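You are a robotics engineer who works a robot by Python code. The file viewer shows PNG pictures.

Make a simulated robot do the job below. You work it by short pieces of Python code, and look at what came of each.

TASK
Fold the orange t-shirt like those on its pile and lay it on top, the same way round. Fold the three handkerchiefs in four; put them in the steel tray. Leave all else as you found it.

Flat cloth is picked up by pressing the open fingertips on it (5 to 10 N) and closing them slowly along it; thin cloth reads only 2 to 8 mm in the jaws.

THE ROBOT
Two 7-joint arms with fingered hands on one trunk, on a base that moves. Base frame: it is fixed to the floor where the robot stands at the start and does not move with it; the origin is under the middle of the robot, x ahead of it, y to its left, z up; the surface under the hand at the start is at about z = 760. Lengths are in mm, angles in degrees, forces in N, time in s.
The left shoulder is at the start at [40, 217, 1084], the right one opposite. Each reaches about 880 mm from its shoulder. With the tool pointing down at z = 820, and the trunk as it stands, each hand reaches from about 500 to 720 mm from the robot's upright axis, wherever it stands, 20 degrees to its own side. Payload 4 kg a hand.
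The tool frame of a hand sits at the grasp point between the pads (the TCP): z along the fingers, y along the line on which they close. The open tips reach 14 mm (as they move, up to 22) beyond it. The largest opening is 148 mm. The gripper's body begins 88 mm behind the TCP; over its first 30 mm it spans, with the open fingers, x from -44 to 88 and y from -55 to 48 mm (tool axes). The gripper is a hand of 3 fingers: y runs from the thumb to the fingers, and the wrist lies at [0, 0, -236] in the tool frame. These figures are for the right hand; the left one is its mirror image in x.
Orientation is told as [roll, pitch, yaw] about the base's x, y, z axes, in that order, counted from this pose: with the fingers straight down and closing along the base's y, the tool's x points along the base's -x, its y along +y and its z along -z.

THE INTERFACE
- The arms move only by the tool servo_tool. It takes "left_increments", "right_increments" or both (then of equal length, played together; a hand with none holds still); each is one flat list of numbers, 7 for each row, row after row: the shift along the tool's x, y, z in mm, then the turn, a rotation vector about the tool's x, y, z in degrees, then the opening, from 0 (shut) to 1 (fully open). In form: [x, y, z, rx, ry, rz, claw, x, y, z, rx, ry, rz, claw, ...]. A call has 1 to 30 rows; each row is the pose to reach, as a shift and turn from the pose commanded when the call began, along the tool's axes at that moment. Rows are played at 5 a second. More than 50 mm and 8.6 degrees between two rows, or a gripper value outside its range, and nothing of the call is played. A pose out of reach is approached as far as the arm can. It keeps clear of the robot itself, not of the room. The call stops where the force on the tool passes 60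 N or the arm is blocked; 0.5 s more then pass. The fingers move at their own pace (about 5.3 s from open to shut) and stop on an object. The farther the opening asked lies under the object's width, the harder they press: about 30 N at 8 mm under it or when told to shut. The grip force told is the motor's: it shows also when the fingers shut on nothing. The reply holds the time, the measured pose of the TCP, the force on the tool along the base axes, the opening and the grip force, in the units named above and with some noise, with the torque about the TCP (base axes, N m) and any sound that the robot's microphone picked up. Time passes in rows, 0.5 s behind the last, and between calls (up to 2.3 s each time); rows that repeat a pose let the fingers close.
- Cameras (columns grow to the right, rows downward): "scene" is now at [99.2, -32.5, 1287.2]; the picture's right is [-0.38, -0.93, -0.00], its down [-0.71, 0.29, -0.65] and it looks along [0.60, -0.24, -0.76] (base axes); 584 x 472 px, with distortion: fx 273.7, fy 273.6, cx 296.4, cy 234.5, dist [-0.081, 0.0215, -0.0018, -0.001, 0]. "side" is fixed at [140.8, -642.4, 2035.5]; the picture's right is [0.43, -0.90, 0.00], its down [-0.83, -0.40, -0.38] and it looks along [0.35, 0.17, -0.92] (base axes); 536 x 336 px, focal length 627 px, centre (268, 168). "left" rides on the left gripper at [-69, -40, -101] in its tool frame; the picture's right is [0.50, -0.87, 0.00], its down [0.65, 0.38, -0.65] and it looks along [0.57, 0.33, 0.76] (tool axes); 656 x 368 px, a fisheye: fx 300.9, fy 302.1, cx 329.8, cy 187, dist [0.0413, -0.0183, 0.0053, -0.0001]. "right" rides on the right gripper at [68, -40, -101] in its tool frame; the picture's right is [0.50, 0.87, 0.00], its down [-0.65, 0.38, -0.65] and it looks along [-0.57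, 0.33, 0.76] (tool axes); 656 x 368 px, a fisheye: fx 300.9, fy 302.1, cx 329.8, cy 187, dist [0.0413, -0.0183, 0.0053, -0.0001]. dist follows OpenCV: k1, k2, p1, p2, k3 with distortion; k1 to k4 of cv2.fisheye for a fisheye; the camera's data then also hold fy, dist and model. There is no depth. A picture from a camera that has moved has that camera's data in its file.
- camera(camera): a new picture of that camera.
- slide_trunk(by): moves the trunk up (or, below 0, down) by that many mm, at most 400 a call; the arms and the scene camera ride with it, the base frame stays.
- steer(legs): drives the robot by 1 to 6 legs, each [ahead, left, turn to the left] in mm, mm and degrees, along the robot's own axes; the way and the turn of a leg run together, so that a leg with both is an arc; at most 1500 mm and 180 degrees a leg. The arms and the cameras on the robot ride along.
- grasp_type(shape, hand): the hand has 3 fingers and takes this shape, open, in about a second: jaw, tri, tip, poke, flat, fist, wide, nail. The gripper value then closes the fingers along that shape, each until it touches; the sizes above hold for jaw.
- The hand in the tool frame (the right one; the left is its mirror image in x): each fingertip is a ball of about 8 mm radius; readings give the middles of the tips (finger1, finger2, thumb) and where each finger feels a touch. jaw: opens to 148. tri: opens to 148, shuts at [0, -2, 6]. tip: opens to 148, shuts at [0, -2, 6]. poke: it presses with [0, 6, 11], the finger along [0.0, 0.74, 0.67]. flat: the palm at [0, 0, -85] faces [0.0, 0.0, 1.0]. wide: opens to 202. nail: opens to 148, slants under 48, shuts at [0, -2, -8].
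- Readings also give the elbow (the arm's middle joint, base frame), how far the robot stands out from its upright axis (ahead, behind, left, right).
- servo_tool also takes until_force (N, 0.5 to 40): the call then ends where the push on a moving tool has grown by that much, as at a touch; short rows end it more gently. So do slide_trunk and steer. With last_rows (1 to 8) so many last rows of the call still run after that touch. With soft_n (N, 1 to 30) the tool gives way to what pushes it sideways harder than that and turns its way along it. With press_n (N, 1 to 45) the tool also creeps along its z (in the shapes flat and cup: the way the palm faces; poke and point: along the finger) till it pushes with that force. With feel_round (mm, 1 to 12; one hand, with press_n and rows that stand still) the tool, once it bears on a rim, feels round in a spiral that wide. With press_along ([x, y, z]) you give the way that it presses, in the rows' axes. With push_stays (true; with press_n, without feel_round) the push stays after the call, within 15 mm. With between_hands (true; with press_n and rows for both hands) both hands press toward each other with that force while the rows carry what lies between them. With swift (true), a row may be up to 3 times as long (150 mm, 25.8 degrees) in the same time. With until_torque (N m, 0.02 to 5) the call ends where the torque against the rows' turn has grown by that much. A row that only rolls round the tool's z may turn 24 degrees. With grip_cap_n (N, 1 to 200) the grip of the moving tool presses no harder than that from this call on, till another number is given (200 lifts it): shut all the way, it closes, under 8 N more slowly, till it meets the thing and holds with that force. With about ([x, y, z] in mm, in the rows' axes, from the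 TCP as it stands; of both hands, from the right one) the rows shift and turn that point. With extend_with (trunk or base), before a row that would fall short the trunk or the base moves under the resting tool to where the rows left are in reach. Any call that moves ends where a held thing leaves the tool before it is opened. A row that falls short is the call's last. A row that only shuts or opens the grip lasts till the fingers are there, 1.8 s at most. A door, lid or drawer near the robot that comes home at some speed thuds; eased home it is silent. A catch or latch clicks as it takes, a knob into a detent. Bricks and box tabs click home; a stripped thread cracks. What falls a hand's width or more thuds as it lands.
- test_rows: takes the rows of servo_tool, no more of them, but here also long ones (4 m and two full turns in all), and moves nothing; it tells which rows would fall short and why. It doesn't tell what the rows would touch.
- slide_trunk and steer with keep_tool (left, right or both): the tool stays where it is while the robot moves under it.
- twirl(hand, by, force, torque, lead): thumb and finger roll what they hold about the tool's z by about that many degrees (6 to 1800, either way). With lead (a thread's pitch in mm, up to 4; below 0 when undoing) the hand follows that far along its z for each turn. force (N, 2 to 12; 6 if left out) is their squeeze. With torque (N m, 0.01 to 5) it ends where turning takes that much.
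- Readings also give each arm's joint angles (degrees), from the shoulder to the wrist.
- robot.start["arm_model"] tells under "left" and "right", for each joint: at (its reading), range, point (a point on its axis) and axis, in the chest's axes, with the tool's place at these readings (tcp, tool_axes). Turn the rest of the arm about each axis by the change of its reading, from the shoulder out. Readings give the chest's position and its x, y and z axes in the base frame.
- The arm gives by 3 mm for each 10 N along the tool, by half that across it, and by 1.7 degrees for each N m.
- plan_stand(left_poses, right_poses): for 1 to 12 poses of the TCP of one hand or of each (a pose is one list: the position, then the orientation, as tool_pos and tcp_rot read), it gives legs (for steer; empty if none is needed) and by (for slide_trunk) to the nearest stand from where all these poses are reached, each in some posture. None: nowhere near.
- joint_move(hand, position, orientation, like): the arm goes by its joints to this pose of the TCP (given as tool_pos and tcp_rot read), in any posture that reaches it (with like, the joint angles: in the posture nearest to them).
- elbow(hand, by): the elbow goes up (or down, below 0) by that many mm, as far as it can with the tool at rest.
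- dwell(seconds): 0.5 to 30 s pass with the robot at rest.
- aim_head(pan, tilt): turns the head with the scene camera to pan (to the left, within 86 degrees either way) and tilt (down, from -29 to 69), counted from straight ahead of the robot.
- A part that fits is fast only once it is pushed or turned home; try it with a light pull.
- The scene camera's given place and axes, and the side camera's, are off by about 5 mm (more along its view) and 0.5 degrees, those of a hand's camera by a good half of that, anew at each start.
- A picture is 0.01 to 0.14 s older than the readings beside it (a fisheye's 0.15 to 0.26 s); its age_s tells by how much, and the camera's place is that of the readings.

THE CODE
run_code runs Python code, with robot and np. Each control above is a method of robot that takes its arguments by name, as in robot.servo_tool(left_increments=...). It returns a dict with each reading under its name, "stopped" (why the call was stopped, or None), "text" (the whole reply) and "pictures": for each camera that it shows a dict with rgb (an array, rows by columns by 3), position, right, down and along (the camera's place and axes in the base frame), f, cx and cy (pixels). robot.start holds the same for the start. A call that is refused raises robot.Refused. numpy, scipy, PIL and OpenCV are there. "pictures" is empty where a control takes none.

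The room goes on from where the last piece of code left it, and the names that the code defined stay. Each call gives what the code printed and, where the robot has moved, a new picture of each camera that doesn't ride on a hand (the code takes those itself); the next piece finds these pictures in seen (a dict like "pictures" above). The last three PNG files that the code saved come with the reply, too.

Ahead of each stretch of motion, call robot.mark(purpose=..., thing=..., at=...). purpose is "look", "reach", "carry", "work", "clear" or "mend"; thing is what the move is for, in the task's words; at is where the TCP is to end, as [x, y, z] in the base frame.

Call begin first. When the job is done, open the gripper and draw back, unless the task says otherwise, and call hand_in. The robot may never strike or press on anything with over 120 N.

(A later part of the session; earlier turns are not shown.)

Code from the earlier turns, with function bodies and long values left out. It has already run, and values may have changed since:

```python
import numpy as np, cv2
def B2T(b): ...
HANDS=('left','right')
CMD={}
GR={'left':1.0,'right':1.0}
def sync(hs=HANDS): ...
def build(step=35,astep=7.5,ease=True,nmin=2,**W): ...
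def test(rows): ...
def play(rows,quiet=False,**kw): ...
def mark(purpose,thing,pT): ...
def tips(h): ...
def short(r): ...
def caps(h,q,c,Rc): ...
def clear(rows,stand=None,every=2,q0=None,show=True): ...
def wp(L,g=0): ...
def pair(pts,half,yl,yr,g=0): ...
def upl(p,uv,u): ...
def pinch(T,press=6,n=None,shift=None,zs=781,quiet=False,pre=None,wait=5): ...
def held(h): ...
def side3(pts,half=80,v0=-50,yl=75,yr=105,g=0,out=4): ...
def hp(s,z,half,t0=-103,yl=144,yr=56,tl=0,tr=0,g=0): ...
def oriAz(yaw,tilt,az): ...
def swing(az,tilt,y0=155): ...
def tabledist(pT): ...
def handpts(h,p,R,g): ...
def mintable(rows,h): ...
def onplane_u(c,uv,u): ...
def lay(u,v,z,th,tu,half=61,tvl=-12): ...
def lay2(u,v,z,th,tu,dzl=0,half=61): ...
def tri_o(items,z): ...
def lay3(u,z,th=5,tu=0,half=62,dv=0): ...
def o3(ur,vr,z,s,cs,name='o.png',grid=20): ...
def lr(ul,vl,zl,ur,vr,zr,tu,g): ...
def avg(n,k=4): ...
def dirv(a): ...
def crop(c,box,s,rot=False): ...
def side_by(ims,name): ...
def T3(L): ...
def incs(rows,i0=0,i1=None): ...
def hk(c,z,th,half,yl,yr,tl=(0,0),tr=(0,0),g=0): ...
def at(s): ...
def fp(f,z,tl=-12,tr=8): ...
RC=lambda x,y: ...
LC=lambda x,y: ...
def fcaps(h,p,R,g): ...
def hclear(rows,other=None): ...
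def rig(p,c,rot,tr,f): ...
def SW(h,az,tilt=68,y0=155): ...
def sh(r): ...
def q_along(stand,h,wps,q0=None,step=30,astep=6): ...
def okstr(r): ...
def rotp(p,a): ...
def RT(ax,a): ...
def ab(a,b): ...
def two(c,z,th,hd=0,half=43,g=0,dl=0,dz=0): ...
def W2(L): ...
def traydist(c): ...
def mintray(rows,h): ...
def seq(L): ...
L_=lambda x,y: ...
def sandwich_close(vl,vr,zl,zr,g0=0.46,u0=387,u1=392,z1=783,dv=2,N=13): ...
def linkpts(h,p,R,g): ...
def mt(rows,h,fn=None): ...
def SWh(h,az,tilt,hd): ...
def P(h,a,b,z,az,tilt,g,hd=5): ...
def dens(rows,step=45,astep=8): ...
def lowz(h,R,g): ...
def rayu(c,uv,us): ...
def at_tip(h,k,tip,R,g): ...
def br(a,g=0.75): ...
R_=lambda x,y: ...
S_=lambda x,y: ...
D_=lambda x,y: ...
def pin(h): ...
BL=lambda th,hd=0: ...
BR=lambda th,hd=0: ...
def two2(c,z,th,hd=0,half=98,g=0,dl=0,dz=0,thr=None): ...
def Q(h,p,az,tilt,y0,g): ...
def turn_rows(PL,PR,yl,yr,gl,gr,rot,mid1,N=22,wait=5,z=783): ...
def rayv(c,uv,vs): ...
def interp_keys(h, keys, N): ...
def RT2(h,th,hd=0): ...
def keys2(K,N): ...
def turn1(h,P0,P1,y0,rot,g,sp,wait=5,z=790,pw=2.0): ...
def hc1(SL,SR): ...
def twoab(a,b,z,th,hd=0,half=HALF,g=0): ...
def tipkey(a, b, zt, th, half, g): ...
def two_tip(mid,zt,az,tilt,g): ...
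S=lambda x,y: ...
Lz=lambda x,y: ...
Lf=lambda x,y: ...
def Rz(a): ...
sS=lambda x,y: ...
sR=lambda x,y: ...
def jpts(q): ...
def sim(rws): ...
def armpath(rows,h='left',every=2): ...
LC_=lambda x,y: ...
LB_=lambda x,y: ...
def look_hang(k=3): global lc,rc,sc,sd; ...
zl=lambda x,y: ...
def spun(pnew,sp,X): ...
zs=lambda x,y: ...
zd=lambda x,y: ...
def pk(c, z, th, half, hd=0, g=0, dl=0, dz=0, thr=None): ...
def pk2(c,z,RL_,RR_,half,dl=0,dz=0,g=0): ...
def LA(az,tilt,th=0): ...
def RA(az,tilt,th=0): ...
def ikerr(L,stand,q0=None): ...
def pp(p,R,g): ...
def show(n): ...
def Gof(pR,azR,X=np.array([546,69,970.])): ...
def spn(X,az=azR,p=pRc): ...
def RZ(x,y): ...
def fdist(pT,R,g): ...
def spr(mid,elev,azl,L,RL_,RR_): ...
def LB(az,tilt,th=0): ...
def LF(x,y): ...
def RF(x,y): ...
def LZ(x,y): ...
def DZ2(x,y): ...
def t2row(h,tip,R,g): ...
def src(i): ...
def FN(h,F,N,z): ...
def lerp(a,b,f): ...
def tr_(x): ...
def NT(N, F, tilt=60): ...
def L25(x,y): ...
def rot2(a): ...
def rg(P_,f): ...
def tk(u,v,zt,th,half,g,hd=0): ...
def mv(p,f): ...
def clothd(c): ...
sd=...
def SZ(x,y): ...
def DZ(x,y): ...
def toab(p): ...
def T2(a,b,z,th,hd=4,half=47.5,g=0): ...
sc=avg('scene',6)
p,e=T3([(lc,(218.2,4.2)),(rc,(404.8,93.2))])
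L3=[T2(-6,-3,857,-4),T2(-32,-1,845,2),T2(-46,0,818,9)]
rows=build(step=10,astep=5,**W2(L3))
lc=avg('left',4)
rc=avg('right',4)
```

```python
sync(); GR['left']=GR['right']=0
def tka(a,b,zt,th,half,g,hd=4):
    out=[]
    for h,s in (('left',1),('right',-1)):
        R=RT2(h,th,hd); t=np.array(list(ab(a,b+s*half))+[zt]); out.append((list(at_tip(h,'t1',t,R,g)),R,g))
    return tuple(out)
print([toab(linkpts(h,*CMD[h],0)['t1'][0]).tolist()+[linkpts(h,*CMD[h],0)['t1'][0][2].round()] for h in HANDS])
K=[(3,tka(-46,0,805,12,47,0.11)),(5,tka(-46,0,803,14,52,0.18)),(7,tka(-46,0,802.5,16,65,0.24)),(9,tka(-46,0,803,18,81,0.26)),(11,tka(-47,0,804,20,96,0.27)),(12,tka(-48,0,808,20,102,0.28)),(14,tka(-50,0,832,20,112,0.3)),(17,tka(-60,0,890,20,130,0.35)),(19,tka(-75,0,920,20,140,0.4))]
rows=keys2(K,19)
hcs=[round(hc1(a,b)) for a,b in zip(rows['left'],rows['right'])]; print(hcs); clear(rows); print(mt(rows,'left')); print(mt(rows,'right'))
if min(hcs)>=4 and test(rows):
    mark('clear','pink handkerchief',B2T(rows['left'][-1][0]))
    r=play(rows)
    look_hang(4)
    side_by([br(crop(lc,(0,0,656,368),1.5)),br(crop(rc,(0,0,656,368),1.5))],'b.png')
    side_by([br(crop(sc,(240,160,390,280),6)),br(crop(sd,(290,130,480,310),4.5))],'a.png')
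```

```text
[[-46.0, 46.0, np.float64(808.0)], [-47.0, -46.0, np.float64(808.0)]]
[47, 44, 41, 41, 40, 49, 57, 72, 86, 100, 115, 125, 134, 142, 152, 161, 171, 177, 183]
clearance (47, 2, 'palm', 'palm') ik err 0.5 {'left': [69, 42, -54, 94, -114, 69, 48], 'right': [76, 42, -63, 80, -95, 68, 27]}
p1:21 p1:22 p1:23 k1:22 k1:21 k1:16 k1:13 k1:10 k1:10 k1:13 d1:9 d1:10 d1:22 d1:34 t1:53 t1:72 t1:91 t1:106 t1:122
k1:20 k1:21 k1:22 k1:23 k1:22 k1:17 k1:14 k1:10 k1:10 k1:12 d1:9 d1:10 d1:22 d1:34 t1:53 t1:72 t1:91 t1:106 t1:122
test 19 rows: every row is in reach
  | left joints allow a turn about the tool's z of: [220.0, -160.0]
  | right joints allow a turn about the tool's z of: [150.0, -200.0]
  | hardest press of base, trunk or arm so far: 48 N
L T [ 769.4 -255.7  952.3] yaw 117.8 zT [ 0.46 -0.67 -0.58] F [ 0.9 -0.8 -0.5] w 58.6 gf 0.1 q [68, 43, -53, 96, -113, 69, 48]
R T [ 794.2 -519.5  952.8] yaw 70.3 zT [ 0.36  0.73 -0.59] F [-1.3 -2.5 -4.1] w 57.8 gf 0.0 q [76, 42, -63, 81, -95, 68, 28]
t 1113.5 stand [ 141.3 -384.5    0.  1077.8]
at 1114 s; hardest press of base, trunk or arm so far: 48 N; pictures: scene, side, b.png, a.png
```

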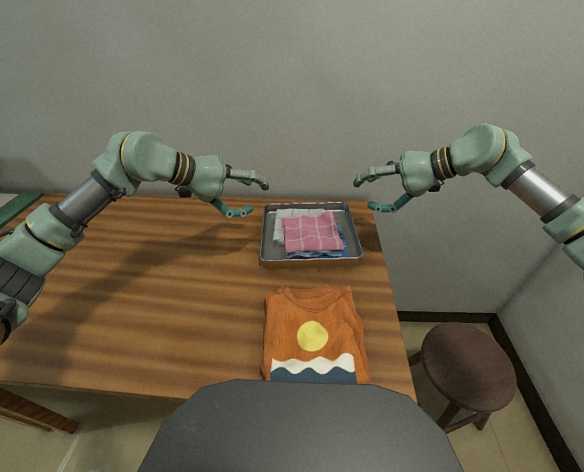

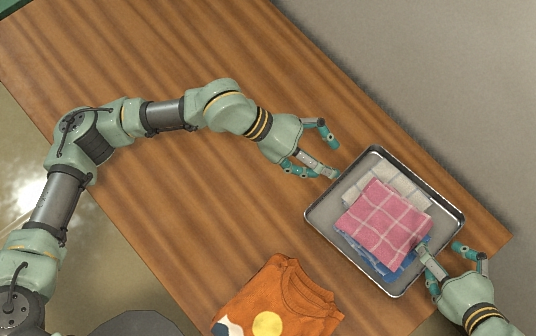

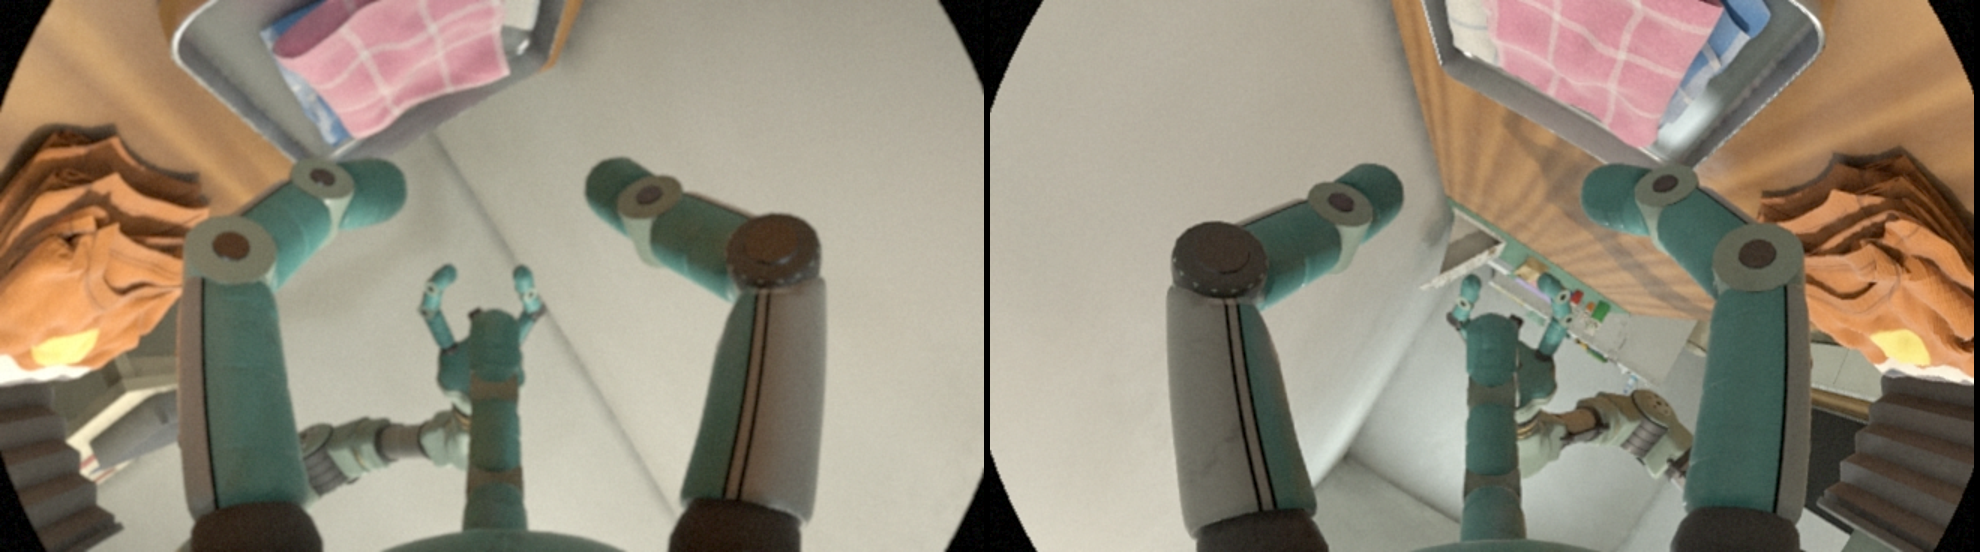

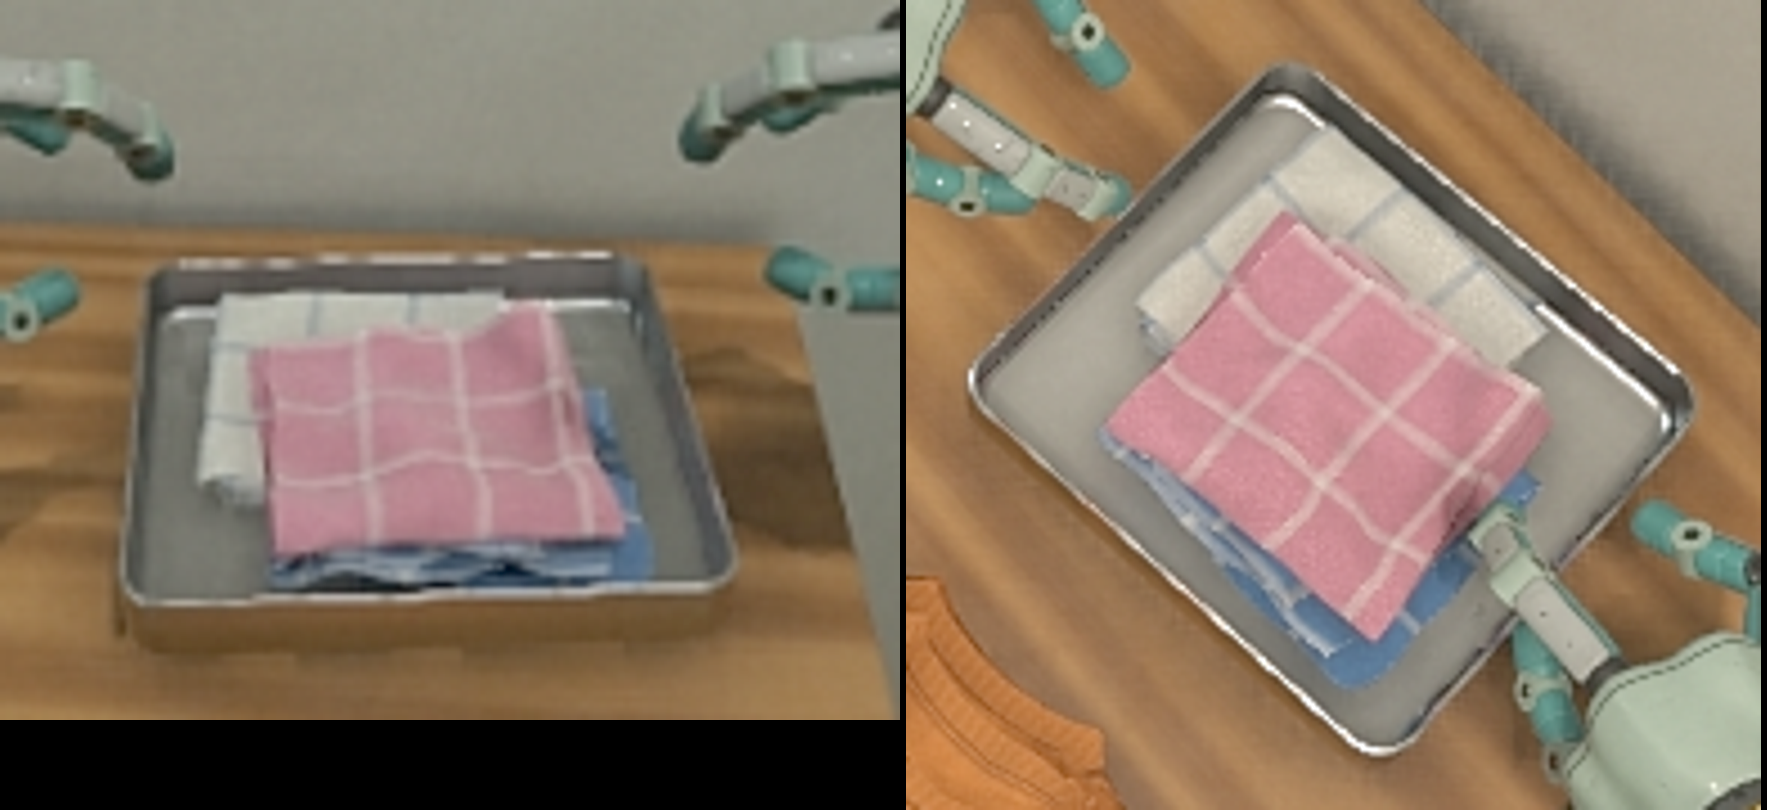

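```python
sync(); GR['left']=GR['right']=0.4
rows=build(step=20,left=[([620,-150,1010],RT2('left',25,0),1.0)],right=[([620,-615,1010],RT2('right',25,0),1.0)])
print(len(rows['left'])); clear(rows); armpath(rows,every=5); armpath(rows,'right',every=5)
if test(rows):
    mark('clear','hands, job done',[620,-150,1010])
    r=play(rows)
sc=avg('scene',5); sd=avg('side',5)
side_by([br(crop(sc,(230,185,400,400),4.4)),br(crop(sd,(190,130,490,336),4))],'a.png')
o3((390,980),(-560,-230),800,1.6,[sd,sc],'b.png',40)
```

```text
16
clearance (225, 0, 'palm', 'palm') ik err 0.1 {'left': [66, 67, -43, 115, -94, 79, 43], 'right': [74, 71, -55, 115, -88, 72, 43]}
elbow/wrist [([452, 66, 991], [658, -95, 1091], np.float64(0.0)), ([417, 105, 1002], [616, -57, 1113], np.float64(0.3)), ([374, 141, 1017], [571, -18, 1137], np.float64(0.3)), ([334, 165, 1033], [535, 15, 1155], np.float64(0.0))]
[ 66.  67. -43. 115. -94.  79.  43.]
elbow/wrist [([467, -822, 1024], [705, -693, 1093], np.float64(0.1)), ([424, -870, 1032], [647, -722, 1114], np.float64(0.3)), ([372, -910, 1045], [585, -754, 1137], np.float64(0.3)), ([324, -935, 1058], [535, -780, 1155], np.float64(0.0))]
[ 74.  71. -55. 115. -88.  72.  43.]
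test 16 rows: every row is in reach
  | left joints allow a turn about the tool's z of: [210.0, -130.0]
  | right joints allow a turn about the tool's z of: [120.0, -210.0]
  | hardest press of base, trunk or arm so far: 48 N
L T [ 620.9 -149.8 1009.9] yaw 113.8 zT [ 0.36 -0.7  -0.62] F [ 0.7 -1.4 -0.6] w 147.2 gf 0.0 q [66, 68, -42, 115, -94, 78, 43]
R T [ 619.7 -614.8 1010.3] yaw 66.1 zT [ 0.36  0.7  -0.62] F [-1.4 -2.3 -4.2] w 147.4 gf 0.0 q [75, 71, -55, 116, -89, 72, 44]
t 1117.2 stand [ 141.3 -384.5    0.  1077.8]
at 1117 s; hardest press of base, trunk or arm so far: 48 N; pictures: scene, side, a.png, b.png
```

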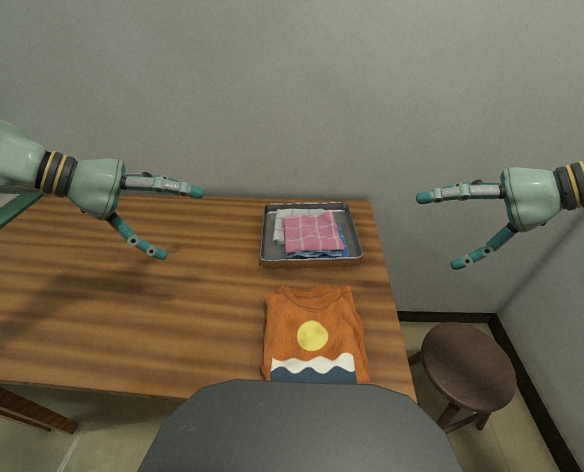

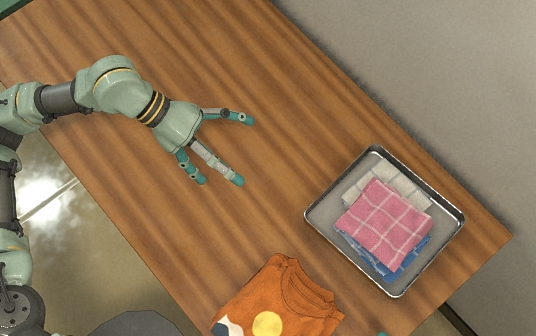

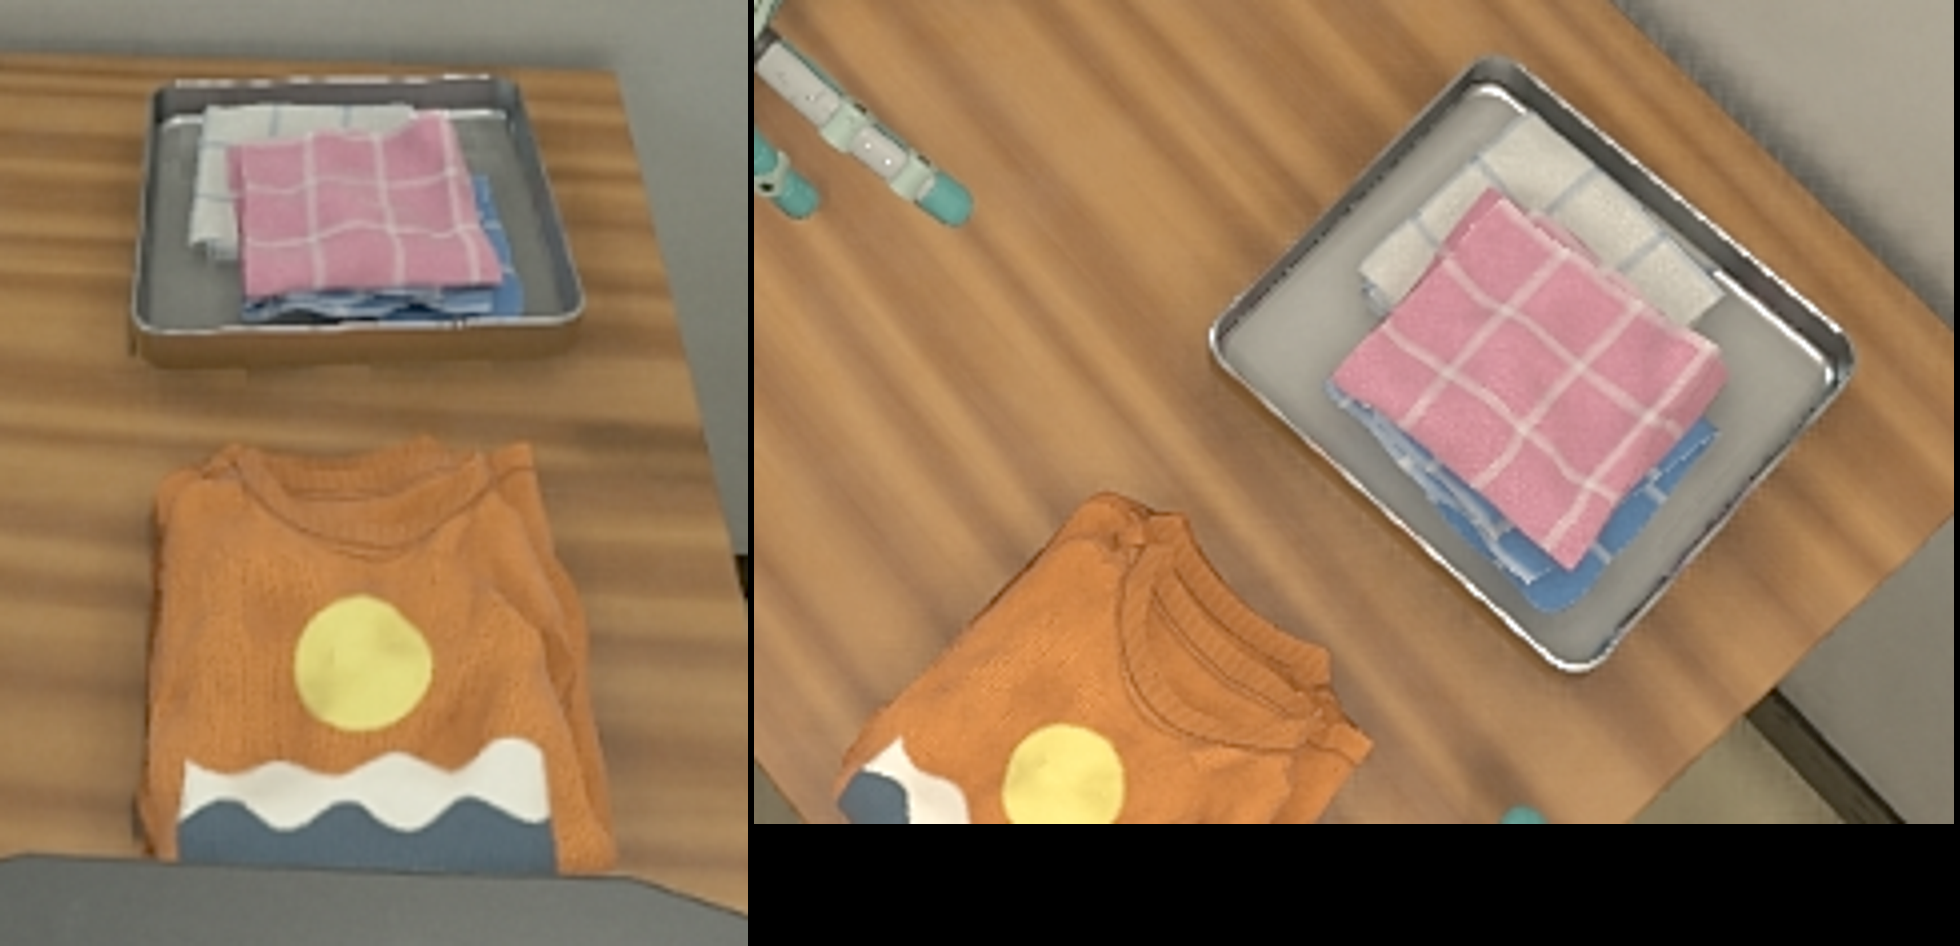

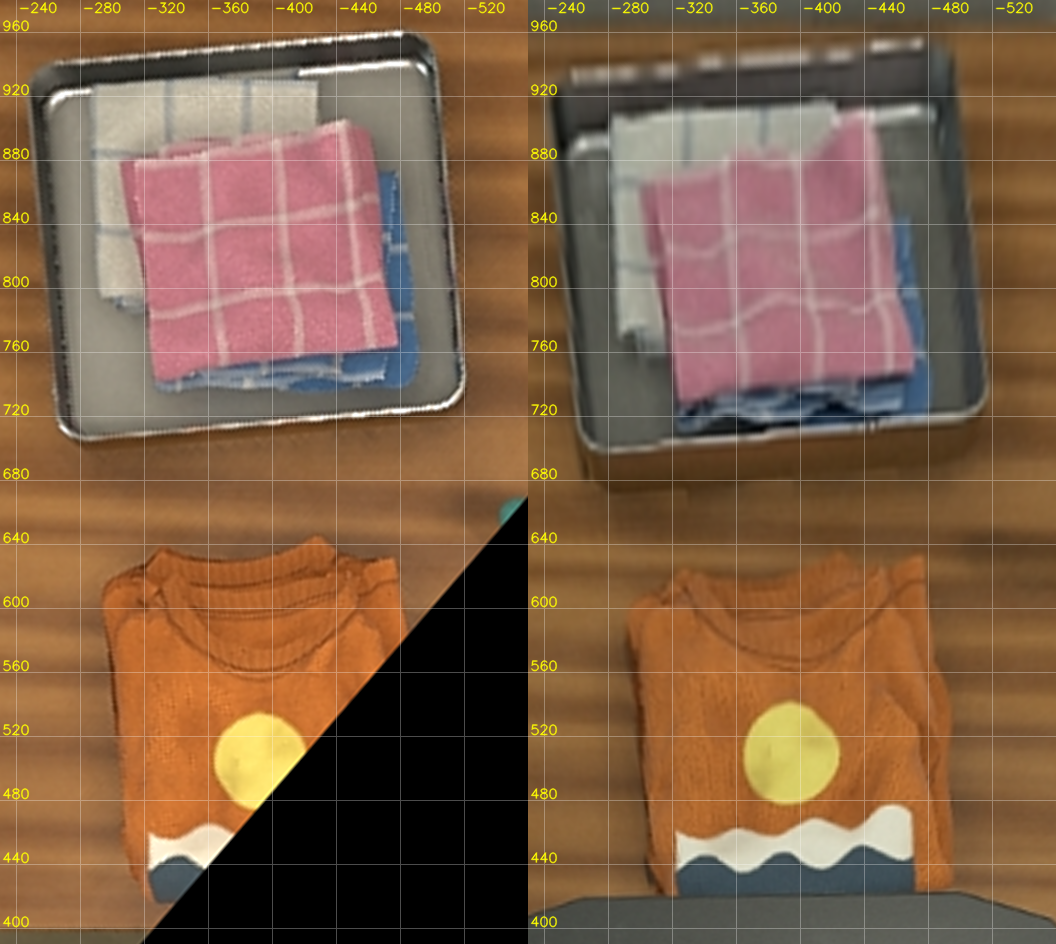

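Request:
hand_in()

```text
Handed in.
```

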